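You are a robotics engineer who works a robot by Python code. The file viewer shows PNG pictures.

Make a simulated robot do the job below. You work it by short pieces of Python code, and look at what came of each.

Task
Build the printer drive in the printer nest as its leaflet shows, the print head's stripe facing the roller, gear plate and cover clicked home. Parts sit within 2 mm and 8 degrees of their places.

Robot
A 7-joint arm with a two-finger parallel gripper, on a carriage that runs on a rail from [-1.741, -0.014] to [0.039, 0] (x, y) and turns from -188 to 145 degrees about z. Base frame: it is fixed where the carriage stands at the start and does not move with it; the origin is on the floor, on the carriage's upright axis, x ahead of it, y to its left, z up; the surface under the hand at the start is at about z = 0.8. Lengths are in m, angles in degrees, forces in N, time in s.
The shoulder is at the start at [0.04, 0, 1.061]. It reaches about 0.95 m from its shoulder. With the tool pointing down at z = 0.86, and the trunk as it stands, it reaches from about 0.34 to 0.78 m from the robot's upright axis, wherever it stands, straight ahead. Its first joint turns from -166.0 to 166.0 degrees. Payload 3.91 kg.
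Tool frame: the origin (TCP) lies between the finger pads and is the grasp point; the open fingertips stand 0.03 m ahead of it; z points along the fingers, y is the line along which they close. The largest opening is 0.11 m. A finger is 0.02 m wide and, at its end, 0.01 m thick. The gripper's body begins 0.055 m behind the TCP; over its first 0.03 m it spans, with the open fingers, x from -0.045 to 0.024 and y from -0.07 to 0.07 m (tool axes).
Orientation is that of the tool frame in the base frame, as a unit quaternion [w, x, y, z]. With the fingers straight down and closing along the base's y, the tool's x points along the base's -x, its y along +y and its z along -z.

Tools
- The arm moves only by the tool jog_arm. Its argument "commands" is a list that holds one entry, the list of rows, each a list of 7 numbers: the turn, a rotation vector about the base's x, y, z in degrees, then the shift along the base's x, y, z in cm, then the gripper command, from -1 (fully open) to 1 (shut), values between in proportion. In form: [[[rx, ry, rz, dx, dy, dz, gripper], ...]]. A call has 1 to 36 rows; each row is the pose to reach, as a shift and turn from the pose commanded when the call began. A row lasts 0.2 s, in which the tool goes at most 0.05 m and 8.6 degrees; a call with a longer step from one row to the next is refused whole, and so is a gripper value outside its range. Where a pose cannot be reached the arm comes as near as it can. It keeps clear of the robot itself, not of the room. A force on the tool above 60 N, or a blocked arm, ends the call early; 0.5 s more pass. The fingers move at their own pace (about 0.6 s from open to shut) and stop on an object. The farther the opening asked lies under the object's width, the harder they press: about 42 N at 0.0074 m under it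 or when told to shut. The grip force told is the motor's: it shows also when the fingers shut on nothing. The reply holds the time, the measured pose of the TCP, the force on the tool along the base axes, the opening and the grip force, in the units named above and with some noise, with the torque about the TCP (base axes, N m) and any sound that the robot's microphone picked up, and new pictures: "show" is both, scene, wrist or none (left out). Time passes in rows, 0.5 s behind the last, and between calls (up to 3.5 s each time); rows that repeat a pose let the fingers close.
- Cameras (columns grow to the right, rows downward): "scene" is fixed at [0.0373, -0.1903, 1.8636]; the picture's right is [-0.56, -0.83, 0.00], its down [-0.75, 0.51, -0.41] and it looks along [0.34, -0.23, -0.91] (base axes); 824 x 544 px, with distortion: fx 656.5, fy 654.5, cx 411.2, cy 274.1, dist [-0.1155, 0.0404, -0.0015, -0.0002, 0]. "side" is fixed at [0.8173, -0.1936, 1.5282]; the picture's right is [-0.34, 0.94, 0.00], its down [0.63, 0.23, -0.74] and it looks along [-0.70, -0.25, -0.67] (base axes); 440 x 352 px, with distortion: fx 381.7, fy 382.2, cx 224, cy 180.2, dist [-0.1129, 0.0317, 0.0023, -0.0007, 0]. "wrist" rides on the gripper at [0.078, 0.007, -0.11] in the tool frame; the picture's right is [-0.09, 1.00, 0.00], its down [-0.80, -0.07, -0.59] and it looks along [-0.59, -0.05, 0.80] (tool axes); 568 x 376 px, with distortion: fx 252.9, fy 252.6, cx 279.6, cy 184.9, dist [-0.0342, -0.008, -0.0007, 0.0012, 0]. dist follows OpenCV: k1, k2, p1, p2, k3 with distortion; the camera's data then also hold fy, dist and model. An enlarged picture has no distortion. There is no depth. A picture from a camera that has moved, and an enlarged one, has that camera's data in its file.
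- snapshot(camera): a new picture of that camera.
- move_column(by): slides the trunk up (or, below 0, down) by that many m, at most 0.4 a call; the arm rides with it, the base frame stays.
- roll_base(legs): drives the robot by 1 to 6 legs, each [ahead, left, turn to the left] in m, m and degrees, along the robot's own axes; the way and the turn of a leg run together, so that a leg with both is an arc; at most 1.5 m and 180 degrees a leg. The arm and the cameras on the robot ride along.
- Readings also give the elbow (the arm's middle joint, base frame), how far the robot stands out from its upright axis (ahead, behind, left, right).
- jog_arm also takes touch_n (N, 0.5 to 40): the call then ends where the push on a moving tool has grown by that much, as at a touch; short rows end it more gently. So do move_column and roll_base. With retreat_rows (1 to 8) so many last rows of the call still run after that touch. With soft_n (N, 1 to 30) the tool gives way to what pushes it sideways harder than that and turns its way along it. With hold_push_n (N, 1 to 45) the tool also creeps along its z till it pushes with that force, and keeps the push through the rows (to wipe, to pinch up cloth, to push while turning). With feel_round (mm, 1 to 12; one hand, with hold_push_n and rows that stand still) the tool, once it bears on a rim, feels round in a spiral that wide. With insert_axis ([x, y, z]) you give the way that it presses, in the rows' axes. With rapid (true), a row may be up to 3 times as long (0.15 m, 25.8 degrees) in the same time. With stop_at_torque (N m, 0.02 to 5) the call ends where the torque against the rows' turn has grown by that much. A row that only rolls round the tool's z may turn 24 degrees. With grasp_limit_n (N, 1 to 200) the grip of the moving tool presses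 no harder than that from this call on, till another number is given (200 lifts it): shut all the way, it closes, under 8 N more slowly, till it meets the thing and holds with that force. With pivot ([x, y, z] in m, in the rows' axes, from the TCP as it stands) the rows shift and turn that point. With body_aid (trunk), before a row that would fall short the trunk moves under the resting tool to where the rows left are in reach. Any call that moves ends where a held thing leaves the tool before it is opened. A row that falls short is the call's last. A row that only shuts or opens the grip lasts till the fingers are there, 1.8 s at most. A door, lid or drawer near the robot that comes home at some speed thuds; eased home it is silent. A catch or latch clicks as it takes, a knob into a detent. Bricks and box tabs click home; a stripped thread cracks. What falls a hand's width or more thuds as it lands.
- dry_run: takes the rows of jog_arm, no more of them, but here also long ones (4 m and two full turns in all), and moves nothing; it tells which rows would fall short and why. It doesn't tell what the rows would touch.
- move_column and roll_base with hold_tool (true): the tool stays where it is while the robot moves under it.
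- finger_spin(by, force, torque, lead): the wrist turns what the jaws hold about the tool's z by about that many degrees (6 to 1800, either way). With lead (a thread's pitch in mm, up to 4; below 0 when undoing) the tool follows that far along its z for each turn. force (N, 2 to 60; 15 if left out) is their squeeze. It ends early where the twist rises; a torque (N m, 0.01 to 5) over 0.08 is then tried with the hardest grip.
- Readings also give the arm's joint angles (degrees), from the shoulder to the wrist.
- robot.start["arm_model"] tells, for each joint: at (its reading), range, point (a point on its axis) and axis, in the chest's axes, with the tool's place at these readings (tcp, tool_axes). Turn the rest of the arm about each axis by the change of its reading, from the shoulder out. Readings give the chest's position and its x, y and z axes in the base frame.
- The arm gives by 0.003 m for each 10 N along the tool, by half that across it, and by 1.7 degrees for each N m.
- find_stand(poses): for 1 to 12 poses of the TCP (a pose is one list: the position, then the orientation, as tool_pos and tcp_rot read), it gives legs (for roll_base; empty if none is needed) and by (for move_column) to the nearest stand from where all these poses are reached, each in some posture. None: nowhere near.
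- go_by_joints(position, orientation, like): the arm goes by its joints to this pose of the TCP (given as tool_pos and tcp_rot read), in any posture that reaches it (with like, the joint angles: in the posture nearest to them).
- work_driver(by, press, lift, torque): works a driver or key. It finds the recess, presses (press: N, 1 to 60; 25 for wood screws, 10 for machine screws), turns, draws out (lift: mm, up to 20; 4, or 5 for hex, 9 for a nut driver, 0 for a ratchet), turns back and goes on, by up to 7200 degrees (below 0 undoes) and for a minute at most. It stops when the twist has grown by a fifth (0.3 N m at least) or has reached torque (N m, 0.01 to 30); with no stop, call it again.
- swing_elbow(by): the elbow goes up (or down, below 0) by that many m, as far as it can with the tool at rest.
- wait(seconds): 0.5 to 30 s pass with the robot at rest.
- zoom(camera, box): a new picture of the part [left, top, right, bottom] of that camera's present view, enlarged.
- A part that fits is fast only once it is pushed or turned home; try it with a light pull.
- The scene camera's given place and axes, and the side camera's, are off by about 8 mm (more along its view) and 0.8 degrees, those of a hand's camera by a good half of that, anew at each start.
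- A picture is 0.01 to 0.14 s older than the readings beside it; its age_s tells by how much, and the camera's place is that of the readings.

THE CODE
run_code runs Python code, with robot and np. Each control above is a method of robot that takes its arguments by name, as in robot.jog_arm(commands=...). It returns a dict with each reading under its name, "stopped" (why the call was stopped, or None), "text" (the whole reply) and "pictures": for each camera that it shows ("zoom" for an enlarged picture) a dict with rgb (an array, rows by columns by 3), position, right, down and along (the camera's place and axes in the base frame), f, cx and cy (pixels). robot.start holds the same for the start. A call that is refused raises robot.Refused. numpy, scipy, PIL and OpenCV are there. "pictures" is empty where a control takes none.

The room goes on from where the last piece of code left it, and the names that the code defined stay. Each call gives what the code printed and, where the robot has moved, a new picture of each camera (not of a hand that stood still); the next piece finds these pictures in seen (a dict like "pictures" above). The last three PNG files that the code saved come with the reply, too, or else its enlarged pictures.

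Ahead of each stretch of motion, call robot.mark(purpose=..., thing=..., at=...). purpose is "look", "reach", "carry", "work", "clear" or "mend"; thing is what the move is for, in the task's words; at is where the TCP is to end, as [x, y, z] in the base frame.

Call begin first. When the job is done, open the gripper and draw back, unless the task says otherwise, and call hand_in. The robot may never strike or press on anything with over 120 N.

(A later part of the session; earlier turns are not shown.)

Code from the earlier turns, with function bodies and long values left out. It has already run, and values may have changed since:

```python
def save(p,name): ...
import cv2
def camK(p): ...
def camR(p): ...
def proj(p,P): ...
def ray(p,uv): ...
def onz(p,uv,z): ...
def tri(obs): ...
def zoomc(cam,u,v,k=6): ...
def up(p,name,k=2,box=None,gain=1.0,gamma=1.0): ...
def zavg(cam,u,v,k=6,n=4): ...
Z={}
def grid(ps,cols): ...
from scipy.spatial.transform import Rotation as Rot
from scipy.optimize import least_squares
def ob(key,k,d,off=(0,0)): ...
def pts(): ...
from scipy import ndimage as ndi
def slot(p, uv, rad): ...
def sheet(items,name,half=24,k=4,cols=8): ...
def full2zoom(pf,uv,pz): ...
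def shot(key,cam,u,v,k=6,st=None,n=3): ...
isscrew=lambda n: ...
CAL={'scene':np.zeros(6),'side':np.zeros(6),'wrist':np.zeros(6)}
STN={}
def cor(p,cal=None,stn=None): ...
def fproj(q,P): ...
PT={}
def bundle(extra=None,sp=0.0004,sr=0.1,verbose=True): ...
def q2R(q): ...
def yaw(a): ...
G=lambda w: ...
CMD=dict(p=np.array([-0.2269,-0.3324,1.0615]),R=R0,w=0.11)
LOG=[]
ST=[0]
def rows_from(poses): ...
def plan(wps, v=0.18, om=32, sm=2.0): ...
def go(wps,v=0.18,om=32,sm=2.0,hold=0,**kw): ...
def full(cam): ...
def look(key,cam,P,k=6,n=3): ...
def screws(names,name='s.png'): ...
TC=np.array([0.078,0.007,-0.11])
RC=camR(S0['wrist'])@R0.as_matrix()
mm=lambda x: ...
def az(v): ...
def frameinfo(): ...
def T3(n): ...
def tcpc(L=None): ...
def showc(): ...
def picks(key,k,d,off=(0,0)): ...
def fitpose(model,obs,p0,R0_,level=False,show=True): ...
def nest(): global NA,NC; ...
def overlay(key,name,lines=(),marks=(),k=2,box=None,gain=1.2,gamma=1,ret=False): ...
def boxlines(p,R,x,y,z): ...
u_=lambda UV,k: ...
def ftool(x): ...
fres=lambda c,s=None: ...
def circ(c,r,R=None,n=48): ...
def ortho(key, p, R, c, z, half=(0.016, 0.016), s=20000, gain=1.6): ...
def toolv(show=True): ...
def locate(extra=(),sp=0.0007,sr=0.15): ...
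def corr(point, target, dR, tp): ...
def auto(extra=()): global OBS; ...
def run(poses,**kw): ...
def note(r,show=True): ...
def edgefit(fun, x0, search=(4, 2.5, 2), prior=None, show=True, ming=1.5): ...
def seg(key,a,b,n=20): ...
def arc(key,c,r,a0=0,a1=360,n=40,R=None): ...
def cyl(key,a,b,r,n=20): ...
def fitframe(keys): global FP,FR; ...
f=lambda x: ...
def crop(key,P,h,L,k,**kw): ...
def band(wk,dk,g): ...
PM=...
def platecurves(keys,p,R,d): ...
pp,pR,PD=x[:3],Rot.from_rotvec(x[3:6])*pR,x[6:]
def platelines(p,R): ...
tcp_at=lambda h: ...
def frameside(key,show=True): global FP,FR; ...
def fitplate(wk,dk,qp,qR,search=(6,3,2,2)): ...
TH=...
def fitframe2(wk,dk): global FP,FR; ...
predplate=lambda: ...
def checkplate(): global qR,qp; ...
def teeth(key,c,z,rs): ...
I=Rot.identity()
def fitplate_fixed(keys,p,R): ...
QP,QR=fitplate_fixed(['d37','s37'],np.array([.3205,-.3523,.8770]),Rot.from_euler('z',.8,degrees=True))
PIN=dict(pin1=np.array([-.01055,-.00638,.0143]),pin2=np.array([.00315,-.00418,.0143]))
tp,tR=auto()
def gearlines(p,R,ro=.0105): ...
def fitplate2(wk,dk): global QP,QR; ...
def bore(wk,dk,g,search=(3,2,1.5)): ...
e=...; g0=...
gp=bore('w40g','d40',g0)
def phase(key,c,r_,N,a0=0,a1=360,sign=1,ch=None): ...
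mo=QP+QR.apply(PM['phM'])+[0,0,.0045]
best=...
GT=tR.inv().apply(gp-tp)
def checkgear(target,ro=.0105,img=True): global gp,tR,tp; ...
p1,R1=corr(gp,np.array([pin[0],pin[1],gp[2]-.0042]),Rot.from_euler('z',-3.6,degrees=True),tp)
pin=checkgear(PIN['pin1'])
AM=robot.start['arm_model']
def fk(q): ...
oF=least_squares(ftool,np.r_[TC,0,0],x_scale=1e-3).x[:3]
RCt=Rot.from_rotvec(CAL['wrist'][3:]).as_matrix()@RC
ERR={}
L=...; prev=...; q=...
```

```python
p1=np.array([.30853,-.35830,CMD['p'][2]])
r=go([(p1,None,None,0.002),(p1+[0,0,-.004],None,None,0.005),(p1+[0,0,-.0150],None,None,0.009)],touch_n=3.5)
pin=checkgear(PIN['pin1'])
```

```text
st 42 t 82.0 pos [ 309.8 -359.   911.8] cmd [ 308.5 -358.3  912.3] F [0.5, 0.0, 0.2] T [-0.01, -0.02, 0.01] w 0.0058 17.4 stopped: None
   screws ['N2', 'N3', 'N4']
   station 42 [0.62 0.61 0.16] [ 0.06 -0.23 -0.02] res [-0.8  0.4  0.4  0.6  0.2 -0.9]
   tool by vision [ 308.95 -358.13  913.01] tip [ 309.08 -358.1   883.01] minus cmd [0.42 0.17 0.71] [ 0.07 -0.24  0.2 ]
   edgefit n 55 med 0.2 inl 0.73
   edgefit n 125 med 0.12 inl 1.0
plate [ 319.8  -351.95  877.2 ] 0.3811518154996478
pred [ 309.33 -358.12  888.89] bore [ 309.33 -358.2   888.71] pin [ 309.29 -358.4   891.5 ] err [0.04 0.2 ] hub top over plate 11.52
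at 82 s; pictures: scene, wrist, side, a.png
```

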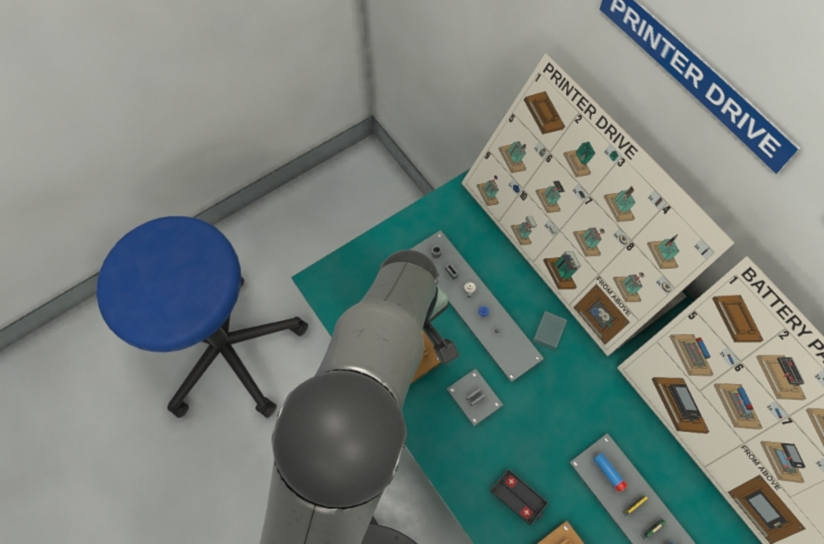

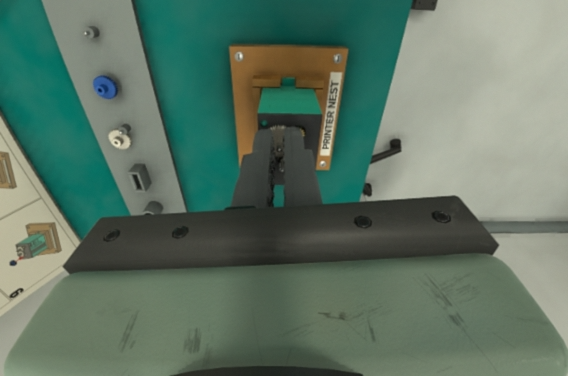

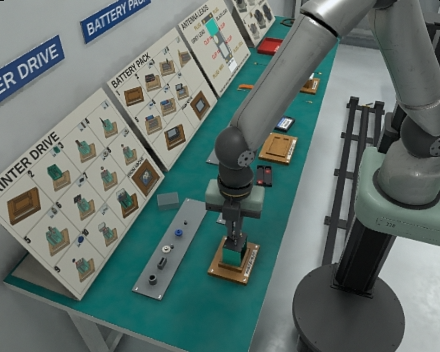

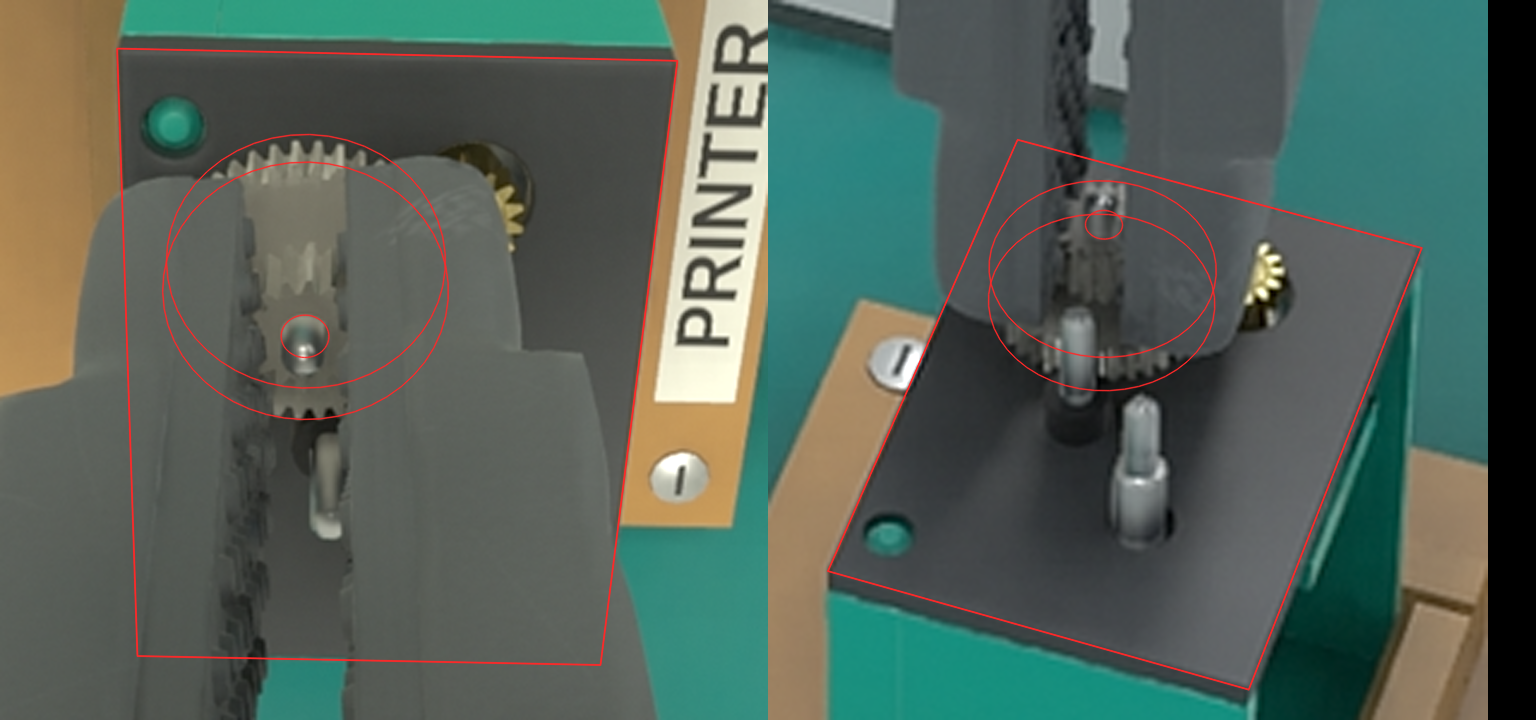

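```python
p0=CMD['p'].copy();R=CMD['R']
robot.mark(purpose='clear',thing='first white gear',at=[p0[0],p0[1],0.94])
r=run([(p0,R,0.014)])
gA=PT['gA'].copy();print(az(PT['pegA']-gA),mm(np.linalg.norm((PT['pegA']-gA)[:2])))
robot.mark(purpose='reach',thing='second white gear',at=[gA[0],gA[1],gA[2]+.0255])
tg=gA+[-.0002,-.0000,.035]
r=go([((p0[0],p0[1],0.940),None,0.015,0.08),((tg[0]-.02,tg[1]+.075,0.93),yaw(-18),0.016),((tg[0]-.002,tg[1]+.01,0.885),yaw(-38),0.016),(tg+[0,0,.012],None,None,0.1),(tg,None,None,0.05)]);tp,tR=auto()
k='w%dg'%ST[0];look(k,'wrist',gA,6);look('d44','side',QP);look('s44','scene',QP)
L=[circ(gA,.0017),circ(gA-[0,0,.006],.0105)]
up(grid([crop(k,gA,(180,180),L,2,marks=[tp+tR.apply([0,0,.035])]),crop('d44',QP,80,[],4.5)],2),'a.png',1)
```

```text
st 43 t 82.6 pos [ 309.8 -358.9  911.9] cmd [ 308.5 -358.3  912.3] F [0.1, 0.5, -0.9] T [0.01, 0.01, 0.01] w 0.0139 0.0 stopped: None
    {'mean force': [0.15, 0.04, 0.2]}
141.25017414867605 14.75
st 44 t 85.6 pos [ 350.5 -513.1  851.1] cmd [ 347.6 -511.4  850.3] F [0.0, 0.1, -0.6] T [-0.02, -0.02, -0.04] w 0.0171 0.1 stopped: None
   screws ['N1']
   station 44 [0.31 0.22 0.26] [ 0.04 -0.05 -0.  ] res [0. 0.]
   tool by vision [ 347.27 -512.59  852.33] tip [ 347.43 -512.55  822.33] minus cmd [-0.3  -1.23  2.  ] [ 0.07 -0.31 -0.16]
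at 86 s; pictures: scene, wrist, side, a.png
```

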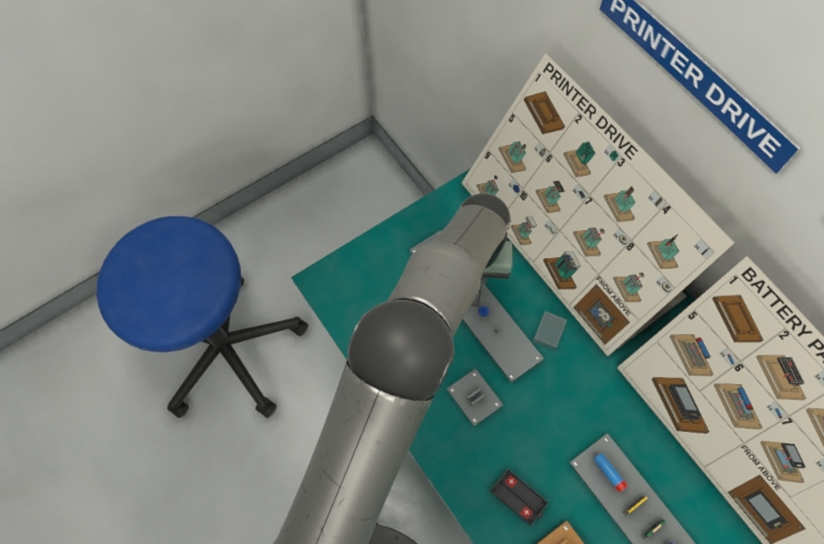

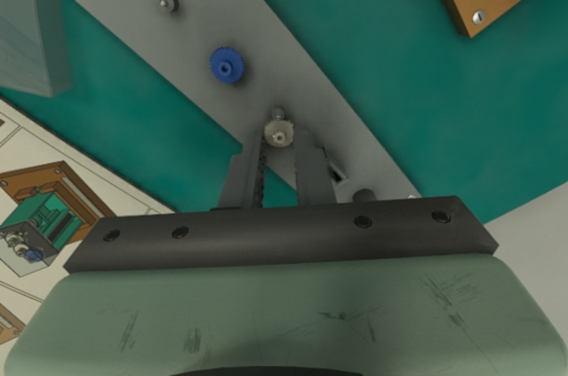

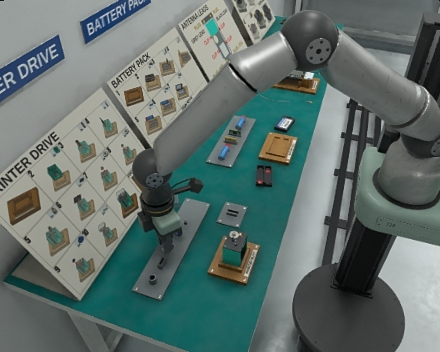

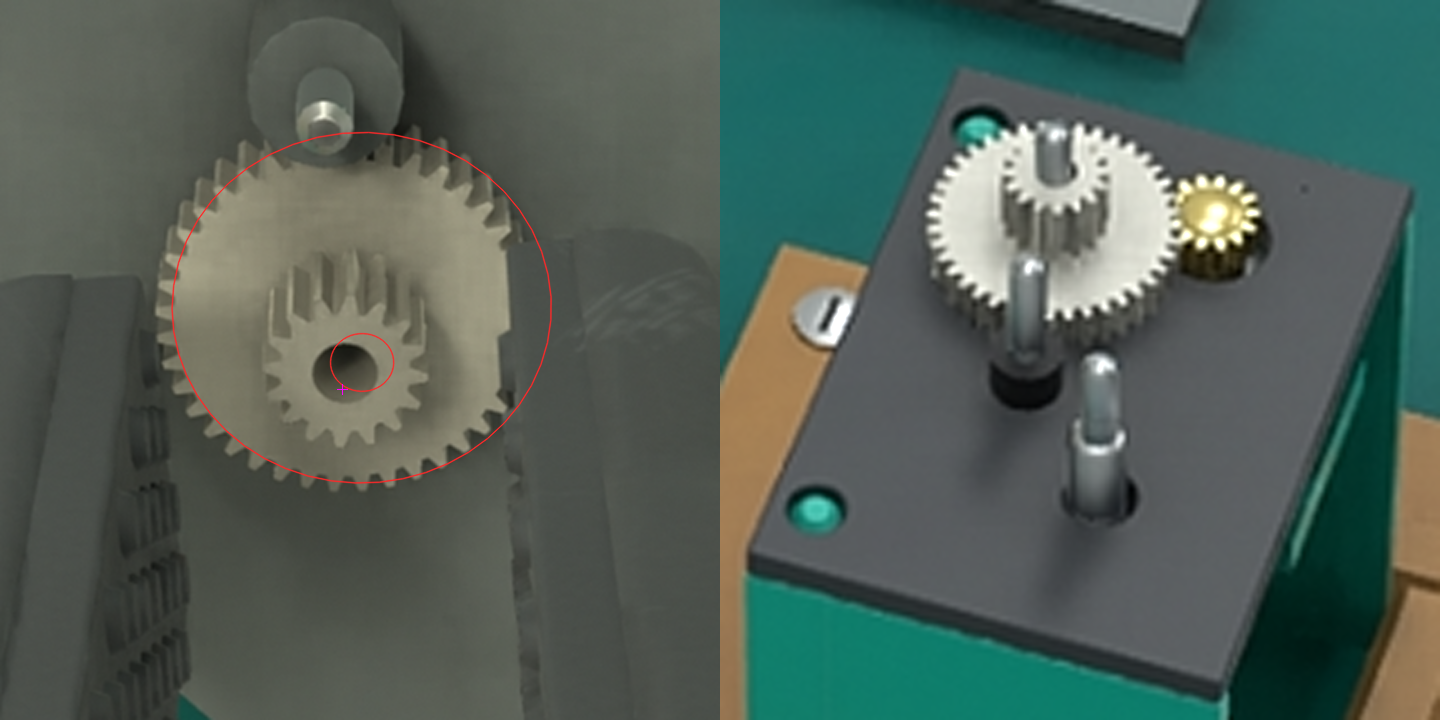

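```python
o0=fproj(cor(Z['w44g']),gA)[0].astype(int)-[180,180]
ex=[(gA,'w44g',o0+u_((346,373),2),.5),(PT['pegA'],'w44g',o0+u_((324,133),2),.7)]
tp,tR=locate(ex)
def boreobs(key,P,search=(5,3,2)):
    x=edgefit(lambda x:[arc(key,[x[0],x[1],P[2]],.00172)],P[:2],search=search,ming=.8);return (P,key,fproj(cor(Z[key]),[x[0],x[1],P[2]])[0],.5)
look('w44b','wrist',PT['gBlue']);ex.append(boreobs('w44b',PT['gBlue']))
tp,tR=locate(ex)
tip=tp+tR.apply([0,0,.03]);d=gA-[0,0,.0045]-tip;print(mm(d))
r=go([(CMD['p']+d*[.7,.7,1],None,0.013,0.025)],touch_n=4);tp,tR=auto()
look('w45b','wrist',PT['gBlue']);look('w45g','wrist',gA)
up(grid([crop('w45g',gA,(150,150),L,2,marks=[tp+tR.apply([0,0,.0255])]),crop('w45b',PT['gBlue'],(150,150),[circ(PT['gBlue'],.0017)],2)],2),'a.png',1)
```

```text
station 44 [ 0.75  1.   -1.09] [ 0.02 -0.1  -0.07] res [-0.1  0.1  0.5  1.3 -0.4 -3.4]
   tool by vision [ 347.73 -511.92  851.05] tip [ 347.92 -511.9   821.05] minus cmd [ 0.17 -0.56  0.73] [ 0.05 -0.36 -0.23]
   edgefit n 40 med 0.22 inl 1.0
   station 44 [ 0.85  0.67 -1.13] [ 0.11 -0.08 -0.02] res [ 0.   0.  -0.   0.9 -0.6 -4.1  0.4  0.4]
   tool by vision [ 347.83 -512.02  850.9 ] tip [ 348.01 -511.95  820.9 ] minus cmd [ 0.27 -0.67  0.58] [ 0.14 -0.33 -0.18]
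[ -0.24   0.59 -10.08]
st 45 t 87.0 pos [ 351.4 -512.1  839.5] cmd [ 347.4 -510.9  840.2] F [-0.1, 0.0, -0.2] T [0.0, 0.0, 0.01] w 0.014 0.0 stopped: None
   screws ['N1']
   station 45 [ 1.38 -0.13  0.48] [ 0.01 -0.15 -0.06] res [0.  0.1]
   tool by vision [ 348.   -511.37  840.89] tip [ 348.19 -511.38  810.89] minus cmd [ 0.61 -0.42  0.64] [-0.02 -0.37 -0.11]
at 87 s; pictures: scene, wrist, side, a.png
```

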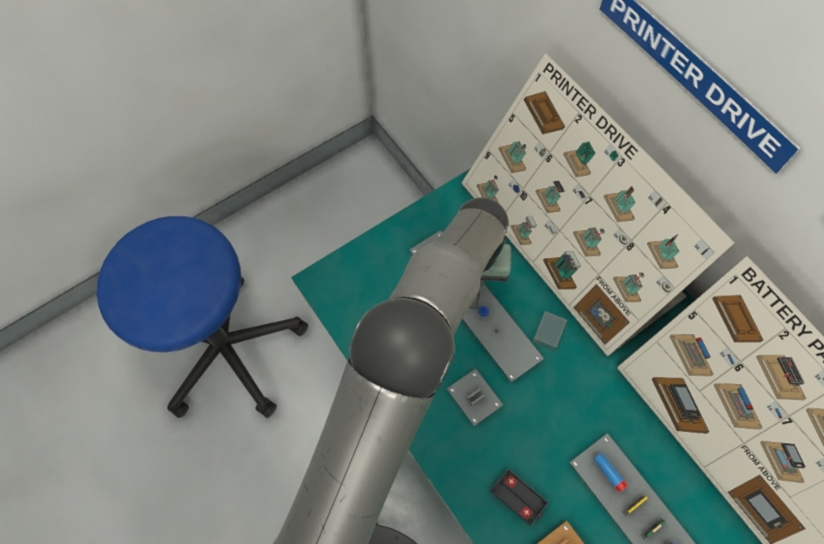

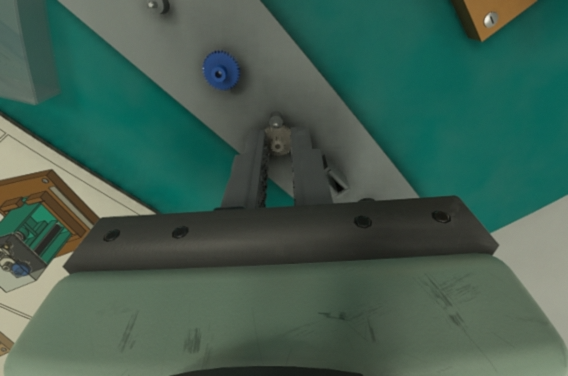

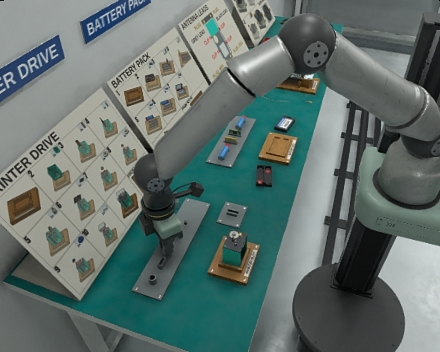

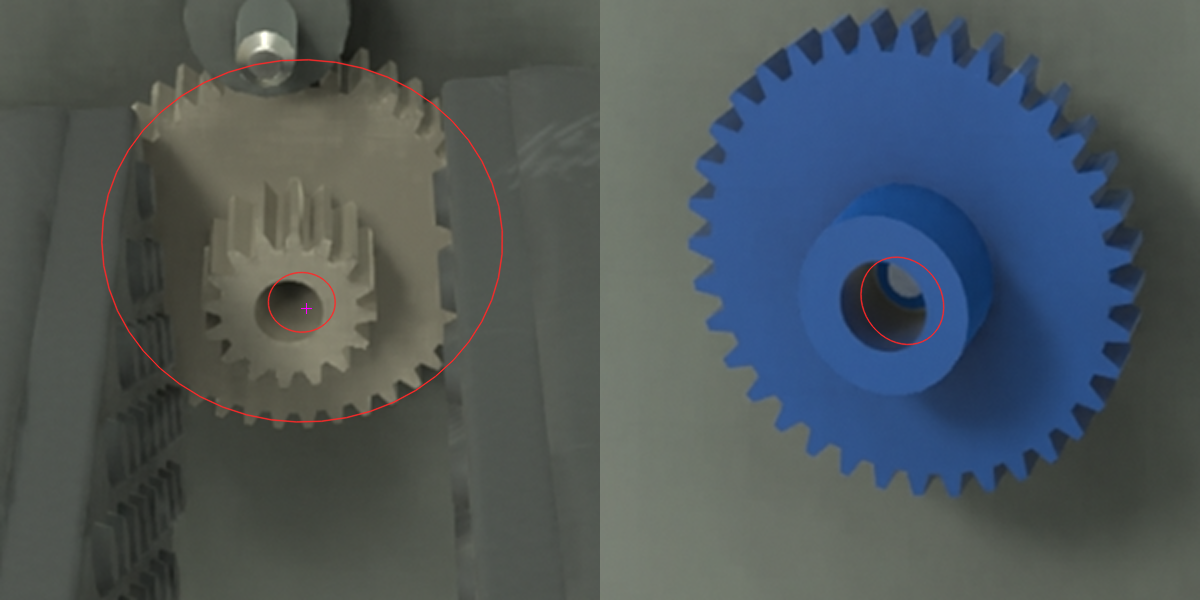

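```python
ex=[(gA,'w45g',fproj(cor(Z['w45g']),gA)[0].astype(int)-150+u_((289,311),2),.5),(PT['gBlue'],'w45b',fproj(cor(Z['w45b']),PT['gBlue'])[0].astype(int)-150+u_((283,306),2),.5)]
tp,tR=locate(ex);tip=tp+tR.apply([0,0,.03]);d=gA-[0,0,.0047]-tip;print(mm(d))
p1=CMD['p']+d*.8
r=run([(p1,CMD['R'],0.013),(p1,CMD['R'],0.0)],grasp_limit_n=15);showc()
look('w46g','wrist',gA);up(crop('w46g',gA,(150,170),[],2),'a.png',1)
# seat and tooth phase of the first gear
QP,QR=fitplate_fixed(['d44'],QP,QR);c1=QP+QR.apply(PIN['pin1']*[1,1,0])
print(teeth('d44',c1,QP[2]+.005,np.arange(.0096,.0104,.0001)),teeth('d44',c1,QP[2]+.011,np.arange(.0036,.0044,.0001)))
print('held earlier: hub',phase('w42g',np.array([.30933,-.3582,.88871]),.0040,16,165,210),phase('w42g',np.array([.30933,-.3582,.88871]),.0040,16,-16,29))
ims=[ortho('d44',c1,I,(0,0),z,half=(.0125,.0125),gain=1.1) for z in(.0048,.011)]+[ortho('w42g',np.array([.30933,-.3582,.88871]),I,(0,0),0,half=(.0125,.0125),gain=2)]
up(grid(ims,3),'b.png',1)
```

```text
station 45 [ 1.91  0.22 -0.38] [ 0.05 -0.11 -0.08] res [-0.   0.1  0.3 -0.2 -0.2  0. ]
   tool by vision [ 348.43 -510.95  839.95] tip [ 348.6  -510.94  809.95] minus cmd [ 1.04 -0.   -0.29] [ 0.02 -0.33 -0.13]
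[-0.84 -0.42  0.67]
st 46 t 87.9 pos [ 348.2 -512.5  842.3] cmd [ 346.7 -511.3  840.8] F [0.3, 0.1, 0.1] T [-0.01, 0.0, 0.04] w 0.0059 19.6 stopped: None
   cam-derived tcp [ 348.4  -511.95  841.88] minus cmd [ 1.68 -0.67  1.1 ] [ 0.06 -0.24 -0.12]
   edgefit n 64 med 0.2 inl 0.98
plate [ 319.88 -351.97  877.2 ] 0.30398147746464044
(np.int64(40), np.float64(10.0), np.float64(881.2), np.float64(-2.0)) (np.int64(16), np.float64(4.0), np.float64(887.2), np.float64(-1.2))
held earlier: hub (np.float64(7.409731812963846), np.float64(3.5947806208577937)) (np.float64(-1.2093083283354733), np.float64(3.1293435025015497))
at 88 s; pictures: scene, wrist, side, a.png, b.png
```

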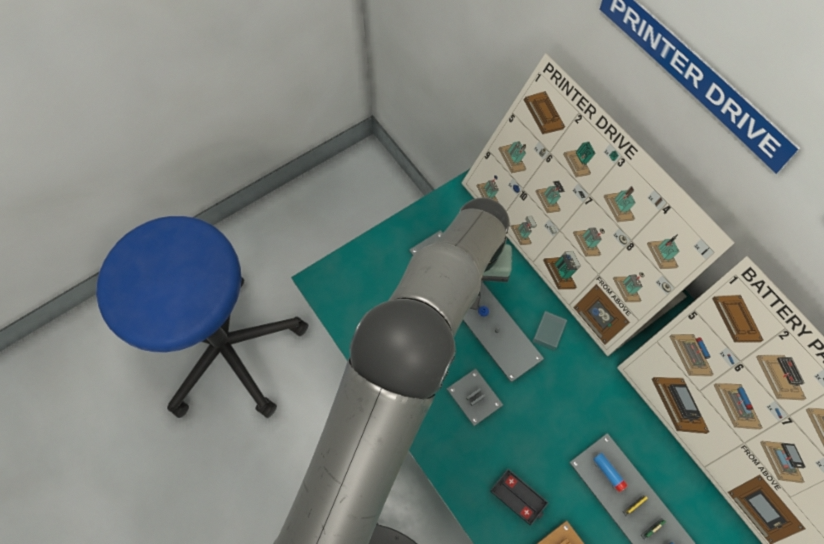

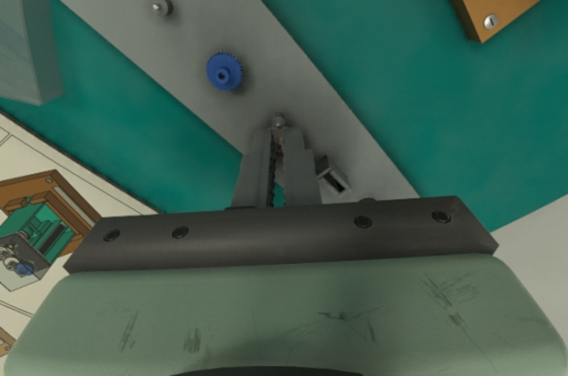

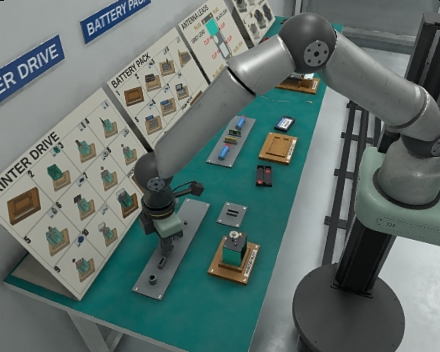

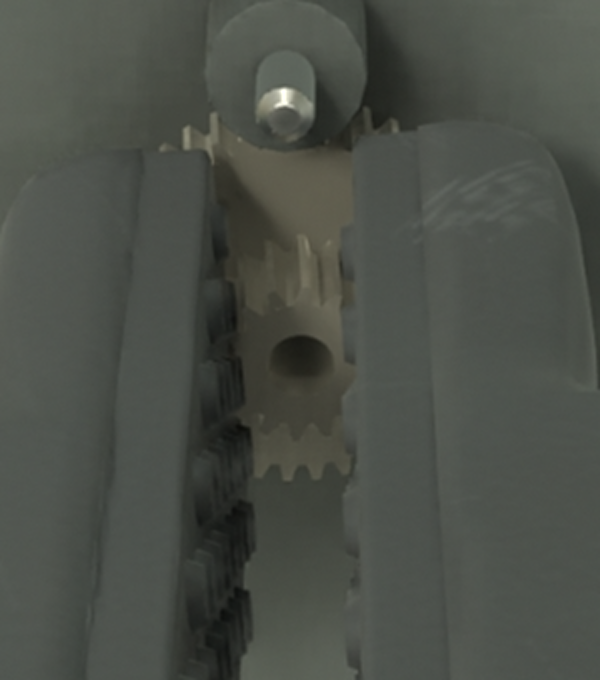

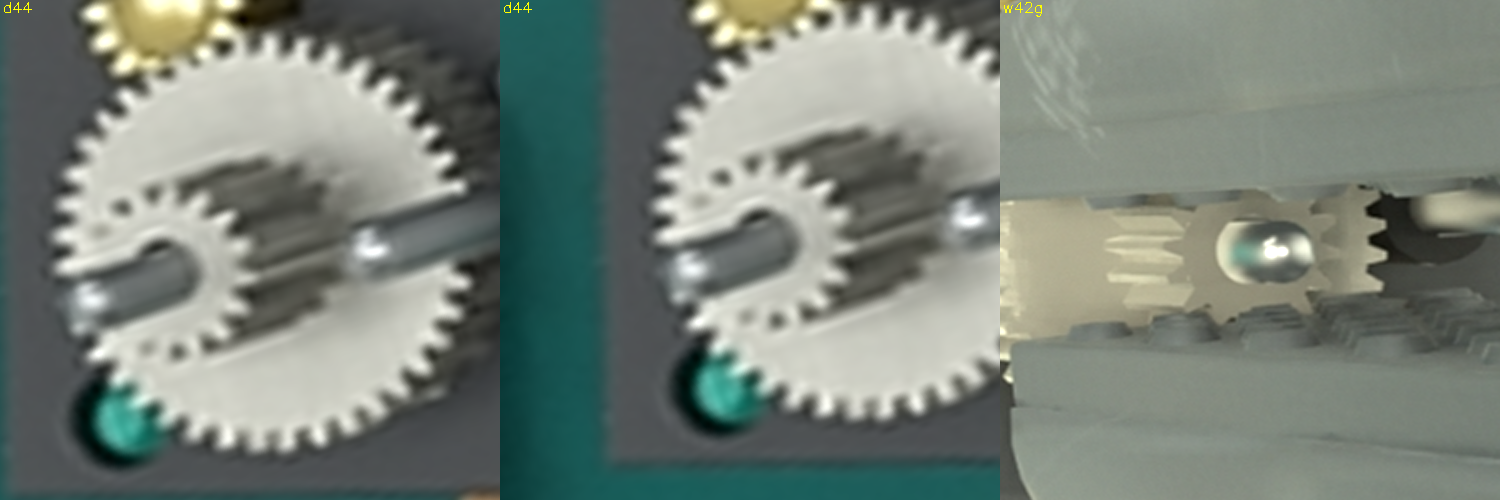

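```python
def gearlines(p,R,ro=.0105): return [circ(p,.0017,R),circ(p+R.apply([0,0,-.006]),ro,R),circ(p+R.apply([0,0,-.010]),ro,R)]
g=QP+QR.apply(PIN['pin2'])
robot.mark(purpose='carry',thing='second white gear',at=[g[0],g[1],0.918])
p0=CMD['p'].copy();t2=g+[-.0004,-.0001,0]
r=go([(p0+[.001,-.001,.018],None,None,0.04),(p0+[0,0.004,.05],yaw(-30),None,0.1),((t2[0]+.005,t2[1]-.06,0.940),yaw(5),None),((t2[0],t2[1],0.947),yaw(27),None),((t2[0],t2[1],0.934),None,None,0.04)],v=0.15,om=36);tp,tR=auto()
gp=tp+tR.apply([0,0,.026])
look('w47g','wrist',gp-[0,0,.012],5);look('d47','side',gp-[0,0,.02])
L=gearlines(gp,I)+platelines(QP,QR)
up(grid([overlay('w47g','',L,k=2.4,gamma=.8,box=[110,0,480,376],ret=True),crop('d47',gp-[0,0,.018],75,L,6,gamma=.8)],2),'a.png',1)
```

```text
st 47 t 91.6 pos [ 324.3 -356.   934.3] cmd [ 322.6 -356.2  934. ] F [-0.7, 0.0, 0.2] T [0.01, -0.02, -0.01] w 0.0061 16.7 stopped: None
   screws ['N1', 'N3', 'N4', 'T1', 'T2']
   station 47 [-0.27  0.76  0.46] [ 0.16 -0.03  0.02] res [ 0.4  1.1 -0.1  1.3  0.2 -2.1 -0.1 -1.1 -0.5  0.2]
   tool by vision [ 323.32 -356.67  935.29] tip [ 323.34 -356.52  905.29] minus cmd [ 0.67 -0.44  1.29] [ 0.3  -0.05  0.16]
at 92 s; pictures: scene, wrist, side, a.png
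```

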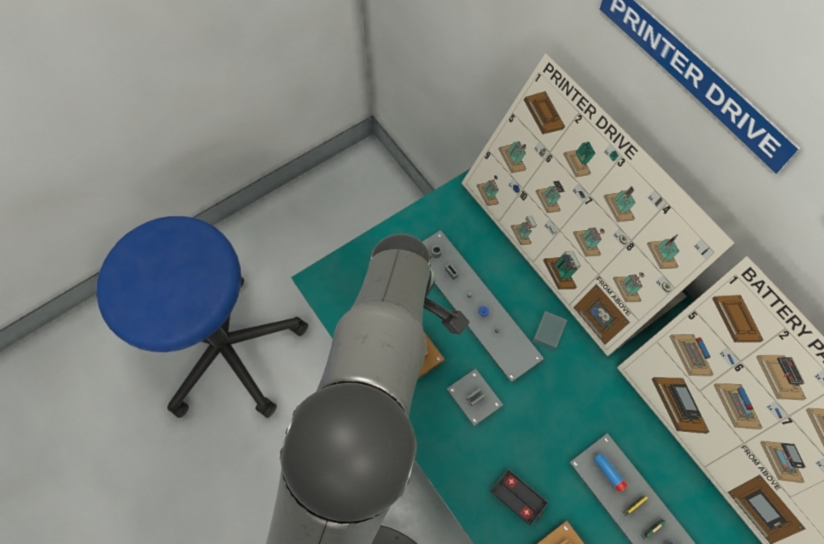

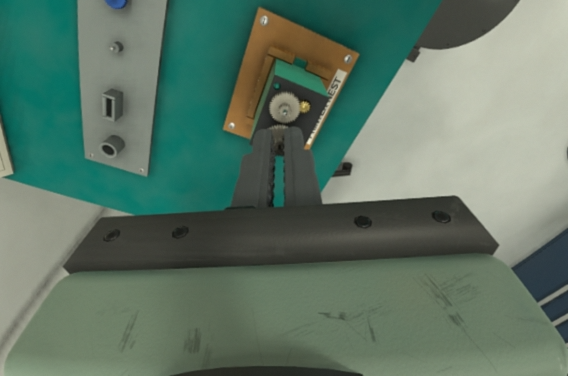

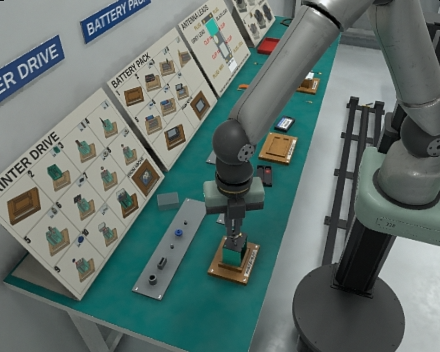

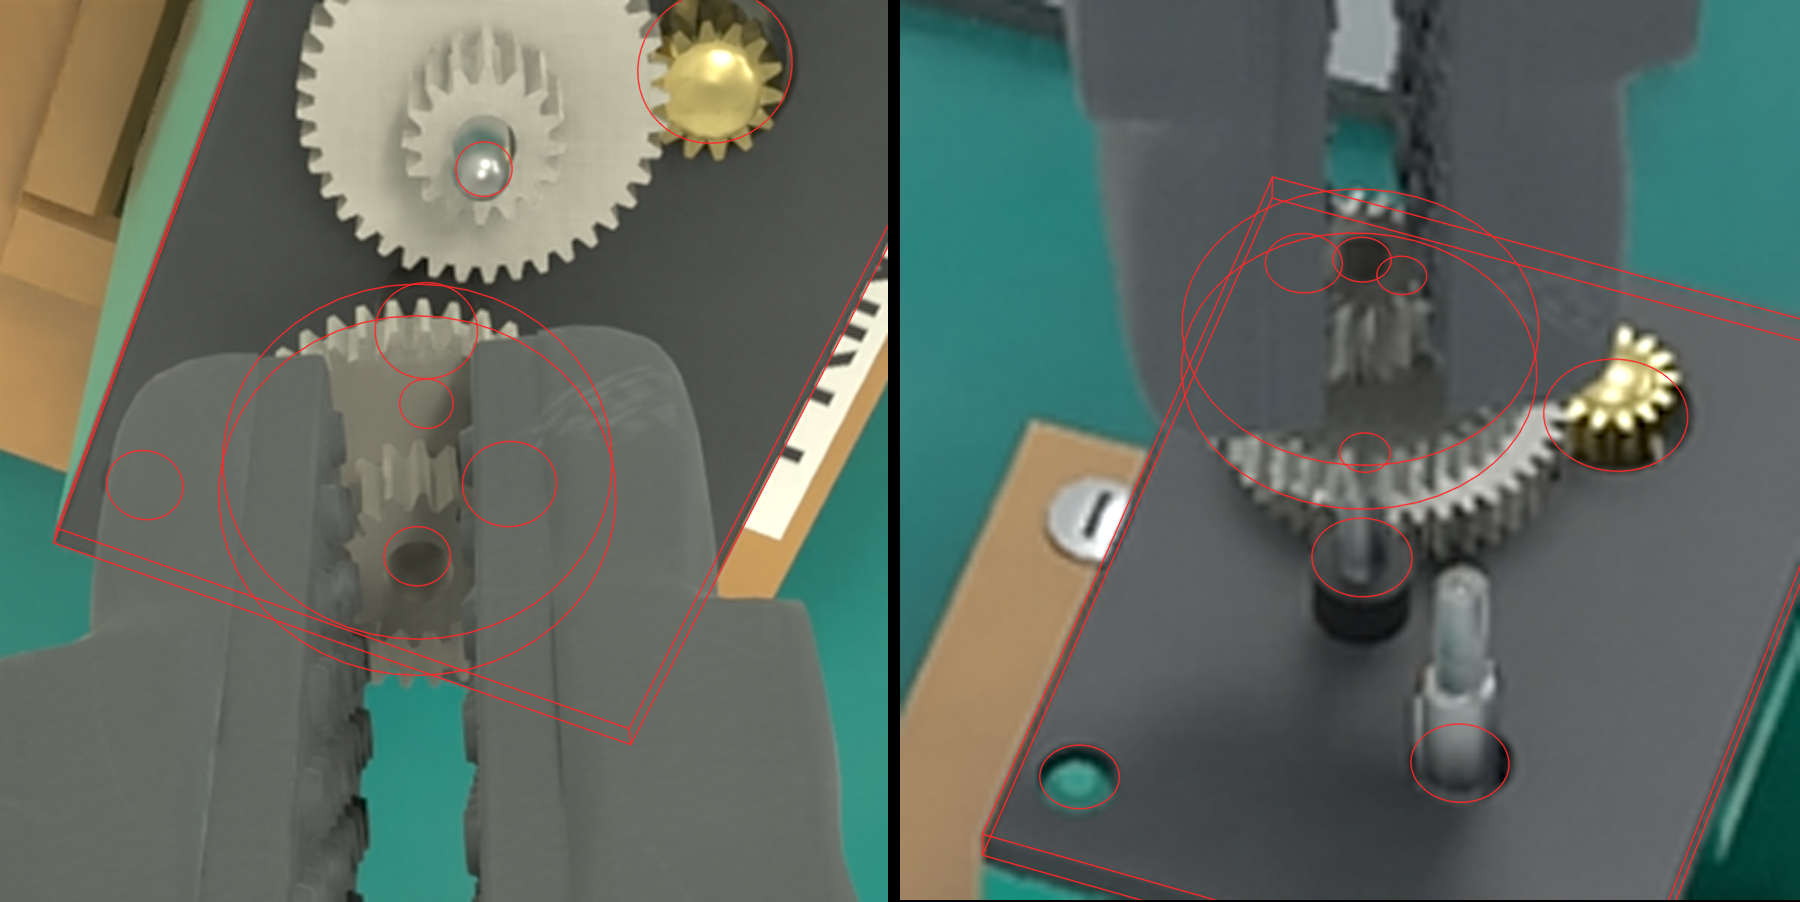

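```python
look('w47G','wrist',QP+[-.008,0,.004],3.6);look('d47G','side',QP+[0,0,.005])
g0,e=tri([(cor(Z['w47g']),u_((418,570),2.4)+[110,0]),(cor(Z['d47']),fproj(cor(Z['d47']),gp-[0,0,.018])[0].astype(int)-75+u_((461,257),6))]);print(mm(g0),mm(e))
gp=bore('w47g','d47',g0,search=(2,1.5));GT=tR.inv().apply(gp-tp);print('bore',mm(gp),'in tool',mm(GT))
fitplate2('w47G','d47G');pin=QP+QR.apply(PIN['pin2']);print('pin',mm(pin))
c1=QP+QR.apply(PIN['pin1']*[1,1,0])
print('hub1',max((phase('w47g',c1+[dx,dy,.010],.0040,16,-90,135)[::-1]+(dx,dy) for dx in np.arange(-.0004,.00041,.0001) for dy in np.arange(-.0004,.00041,.0001))))
print('wheel1',max((phase('w47G',c1+[dx,dy,.004],.0100,40)[::-1]+(dx,dy) for dx in np.arange(-.0004,.00041,.0001) for dy in np.arange(-.0004,.00041,.0001))))
print('held wheel',phase('w47g',gp-[0,0,.006],.0101,40,13,40),phase('w47g',gp-[0,0,.0095],.0102,40,180,234))
ims=[ortho('w47G',c1,I,(0,0),.010,half=(.0125,.0125),gain=1.1),ortho('w47g',gp,I,(0,0),-.006,half=(.0125,.0125),gain=2)]
for im in ims: cv2.drawMarker(im,(250,250),(255,0,0),cv2.MARKER_CROSS,500,1)
cv2.circle(ims[1],(250,250),210,(255,0,0))
up(grid(ims,2),'b.png',1.3)
```

```text
[ 323.74 -356.38  909.99] [0.07 0.07]
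   edgefit n 65 med 0.28 inl 0.95
bore [ 323.64 -356.37  909.87] in tool [-0.35  0.01 25.42]
   edgefit n 127 med 0.11 inl 0.99
plate [ 319.96 -352.03  877.31] 0.4266351156982002
pin [ 323.14 -356.19  891.61]
hub1 (np.float64(7.736652542069064), np.float64(-2.204057128291796), np.float64(9.999999999999999e-05), np.float64(0.00019999999999999993))
wheel1 (np.float64(23.50401741188013), np.float64(-2.2900484524551366), np.float64(9.999999999999999e-05), np.float64(0.00029999999999999987))
held wheel (np.float64(0.38056214670043476), np.float64(3.993648938511366)) (np.float64(2.7060297911047297), np.float64(28.26704251729959))
at 92 s; pictures: b.png
```

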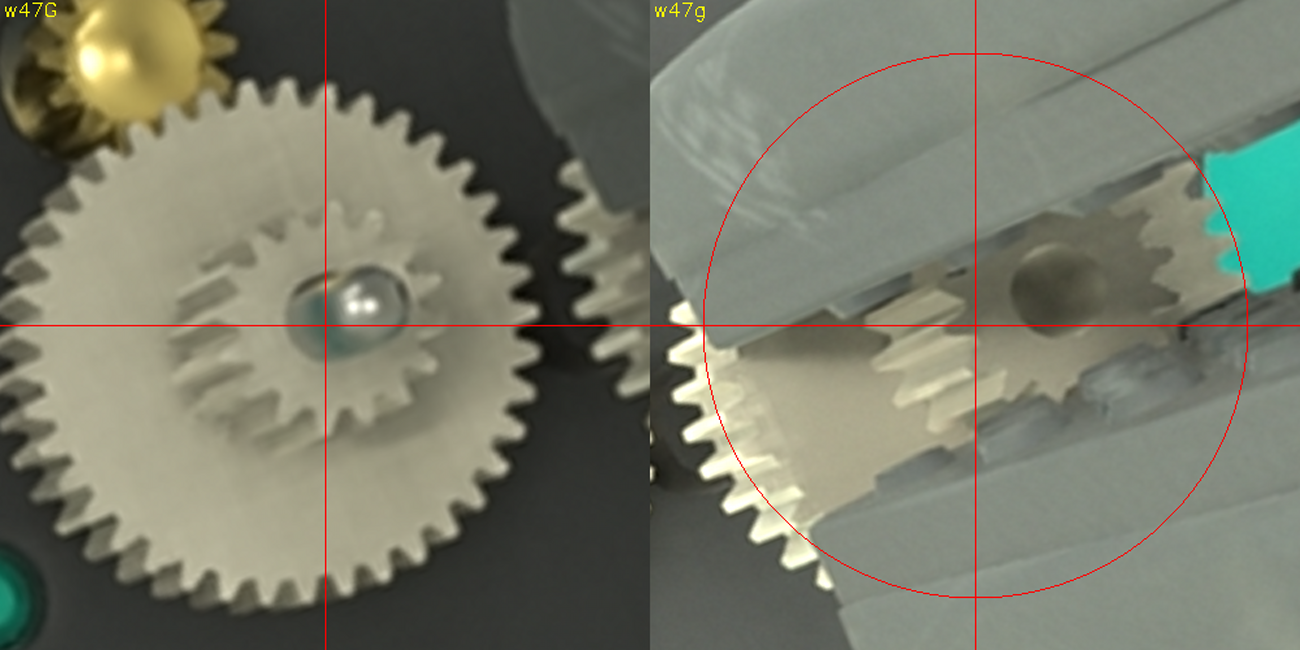

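```python
p1=np.array([.32227,-.35629,CMD['p'][2]-.0060])
r=go([(p1,yaw(25),None,0.008)],touch_n=3)
pin=checkgear(PIN['pin2'])
```

```text
st 48 t 92.9 pos [ 324.8 -357.2  928.5] cmd [ 322.3 -356.3  928. ] F [-0.5, -0.6, 0.0] T [0.0, -0.01, 0.03] w 0.0058 16.9 stopped: None
   screws ['N1', 'N3', 'N4', 'T1', 'T2']
   station 48 [0.08 0.49 0.6 ] [ 0.23 -0.02 -0.  ] res [-0.1  0.4 -0.1  1.6  0.4 -1.6 -0.2 -1.3 -0.   0.6]
   tool by vision [ 322.78 -357.33  929.58] tip [ 322.85 -357.14  899.58] minus cmd [ 0.51 -1.04  1.58] [ 0.36 -0.14  0.25]
   edgefit n 65 med 0.22 inl 0.85
   edgefit n 128 med 0.1 inl 0.97
plate [ 319.87 -352.08  877.18] 0.4868268559334272
pred [ 323.15 -357.01  904.15] bore [ 323.23 -356.85  904.21] pin [ 323.05 -356.23  891.48] err [ 0.18 -0.61] hub top over plate 27.04
at 93 s; pictures: scene, wrist, side, a.png
```

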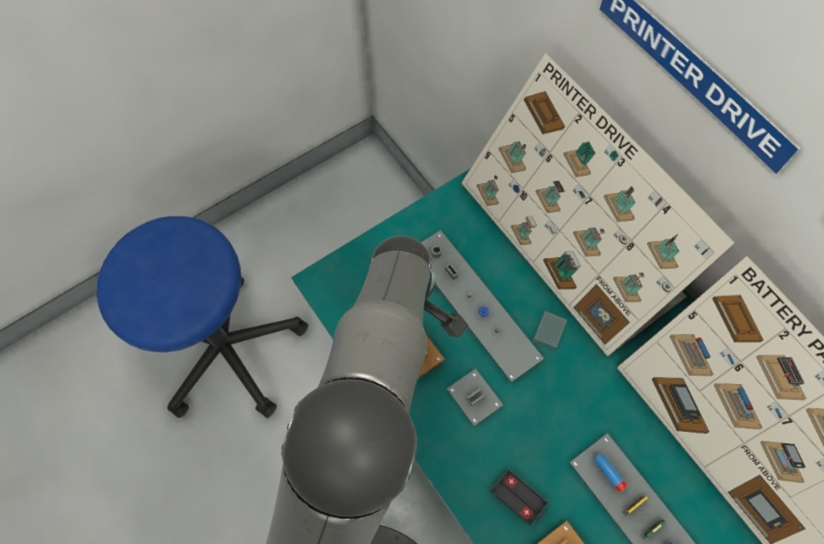

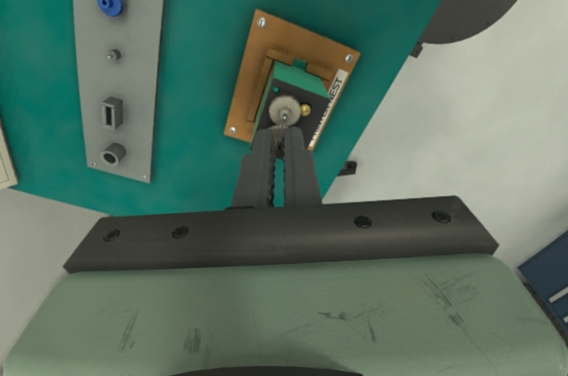

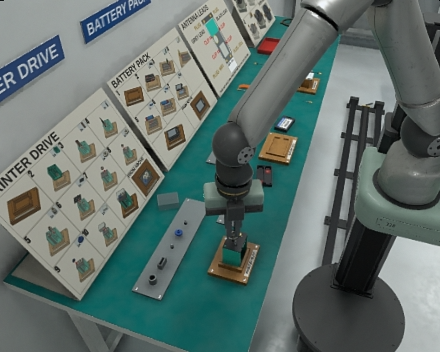

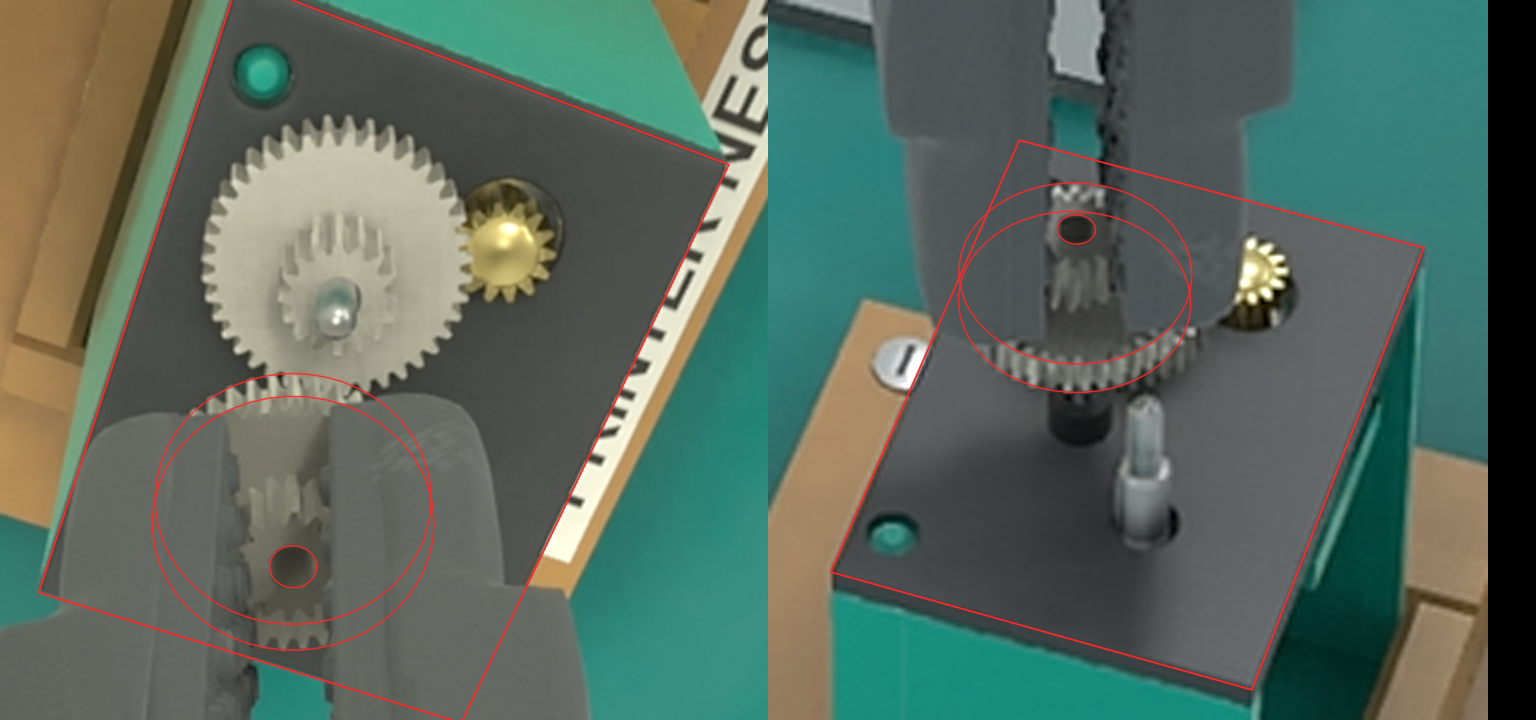

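```python
p1=CMD['p']+[-.00015,.0004,0]
r=go([(p1+[0,0,-.0006],None,None,0.002),(p1+[0,0,-.004],None,None,0.005),(p1+[0,0,-.0120],None,None,0.008)],touch_n=3.5)
pin=checkgear(PIN['pin2'])
```

```text
st 49 t 95.9 pos [ 324.2 -355.6  916.8] cmd [ 322.1 -355.9  916. ] F [-1.1, -0.1, 1.1] T [-0.05, 0.0, -0.01] w 0.0058 17.0 stopped: None
   screws ['N1', 'N3', 'N4', 'T1', 'T2']
   station 49 [-0.04  0.9  -0.44] [ 0.23 -0.03  0.06] res [-0.3  0.1  0.2  2.   0.3 -1.9  0.2 -0.9 -0.5  0.5]
   tool by vision [ 322.71 -355.89  917.22] tip [ 322.76 -355.74  887.23] minus cmd [ 0.59 -0.    1.22] [ 0.29 -0.08  0.31]
   edgefit n 57 med 0.23 inl 0.86
   edgefit n 119 med 0.09 inl 1.0
plate [ 319.87 -351.88  877.2 ] 0.5955193775996495
pred [ 323.06 -355.6   891.8 ] bore [ 323.13 -355.5   891.49] pin [ 323.07 -356.02  891.5 ] err [0.06 0.52] hub top over plate 14.29
at 96 s; pictures: scene, wrist, side, a.png
```

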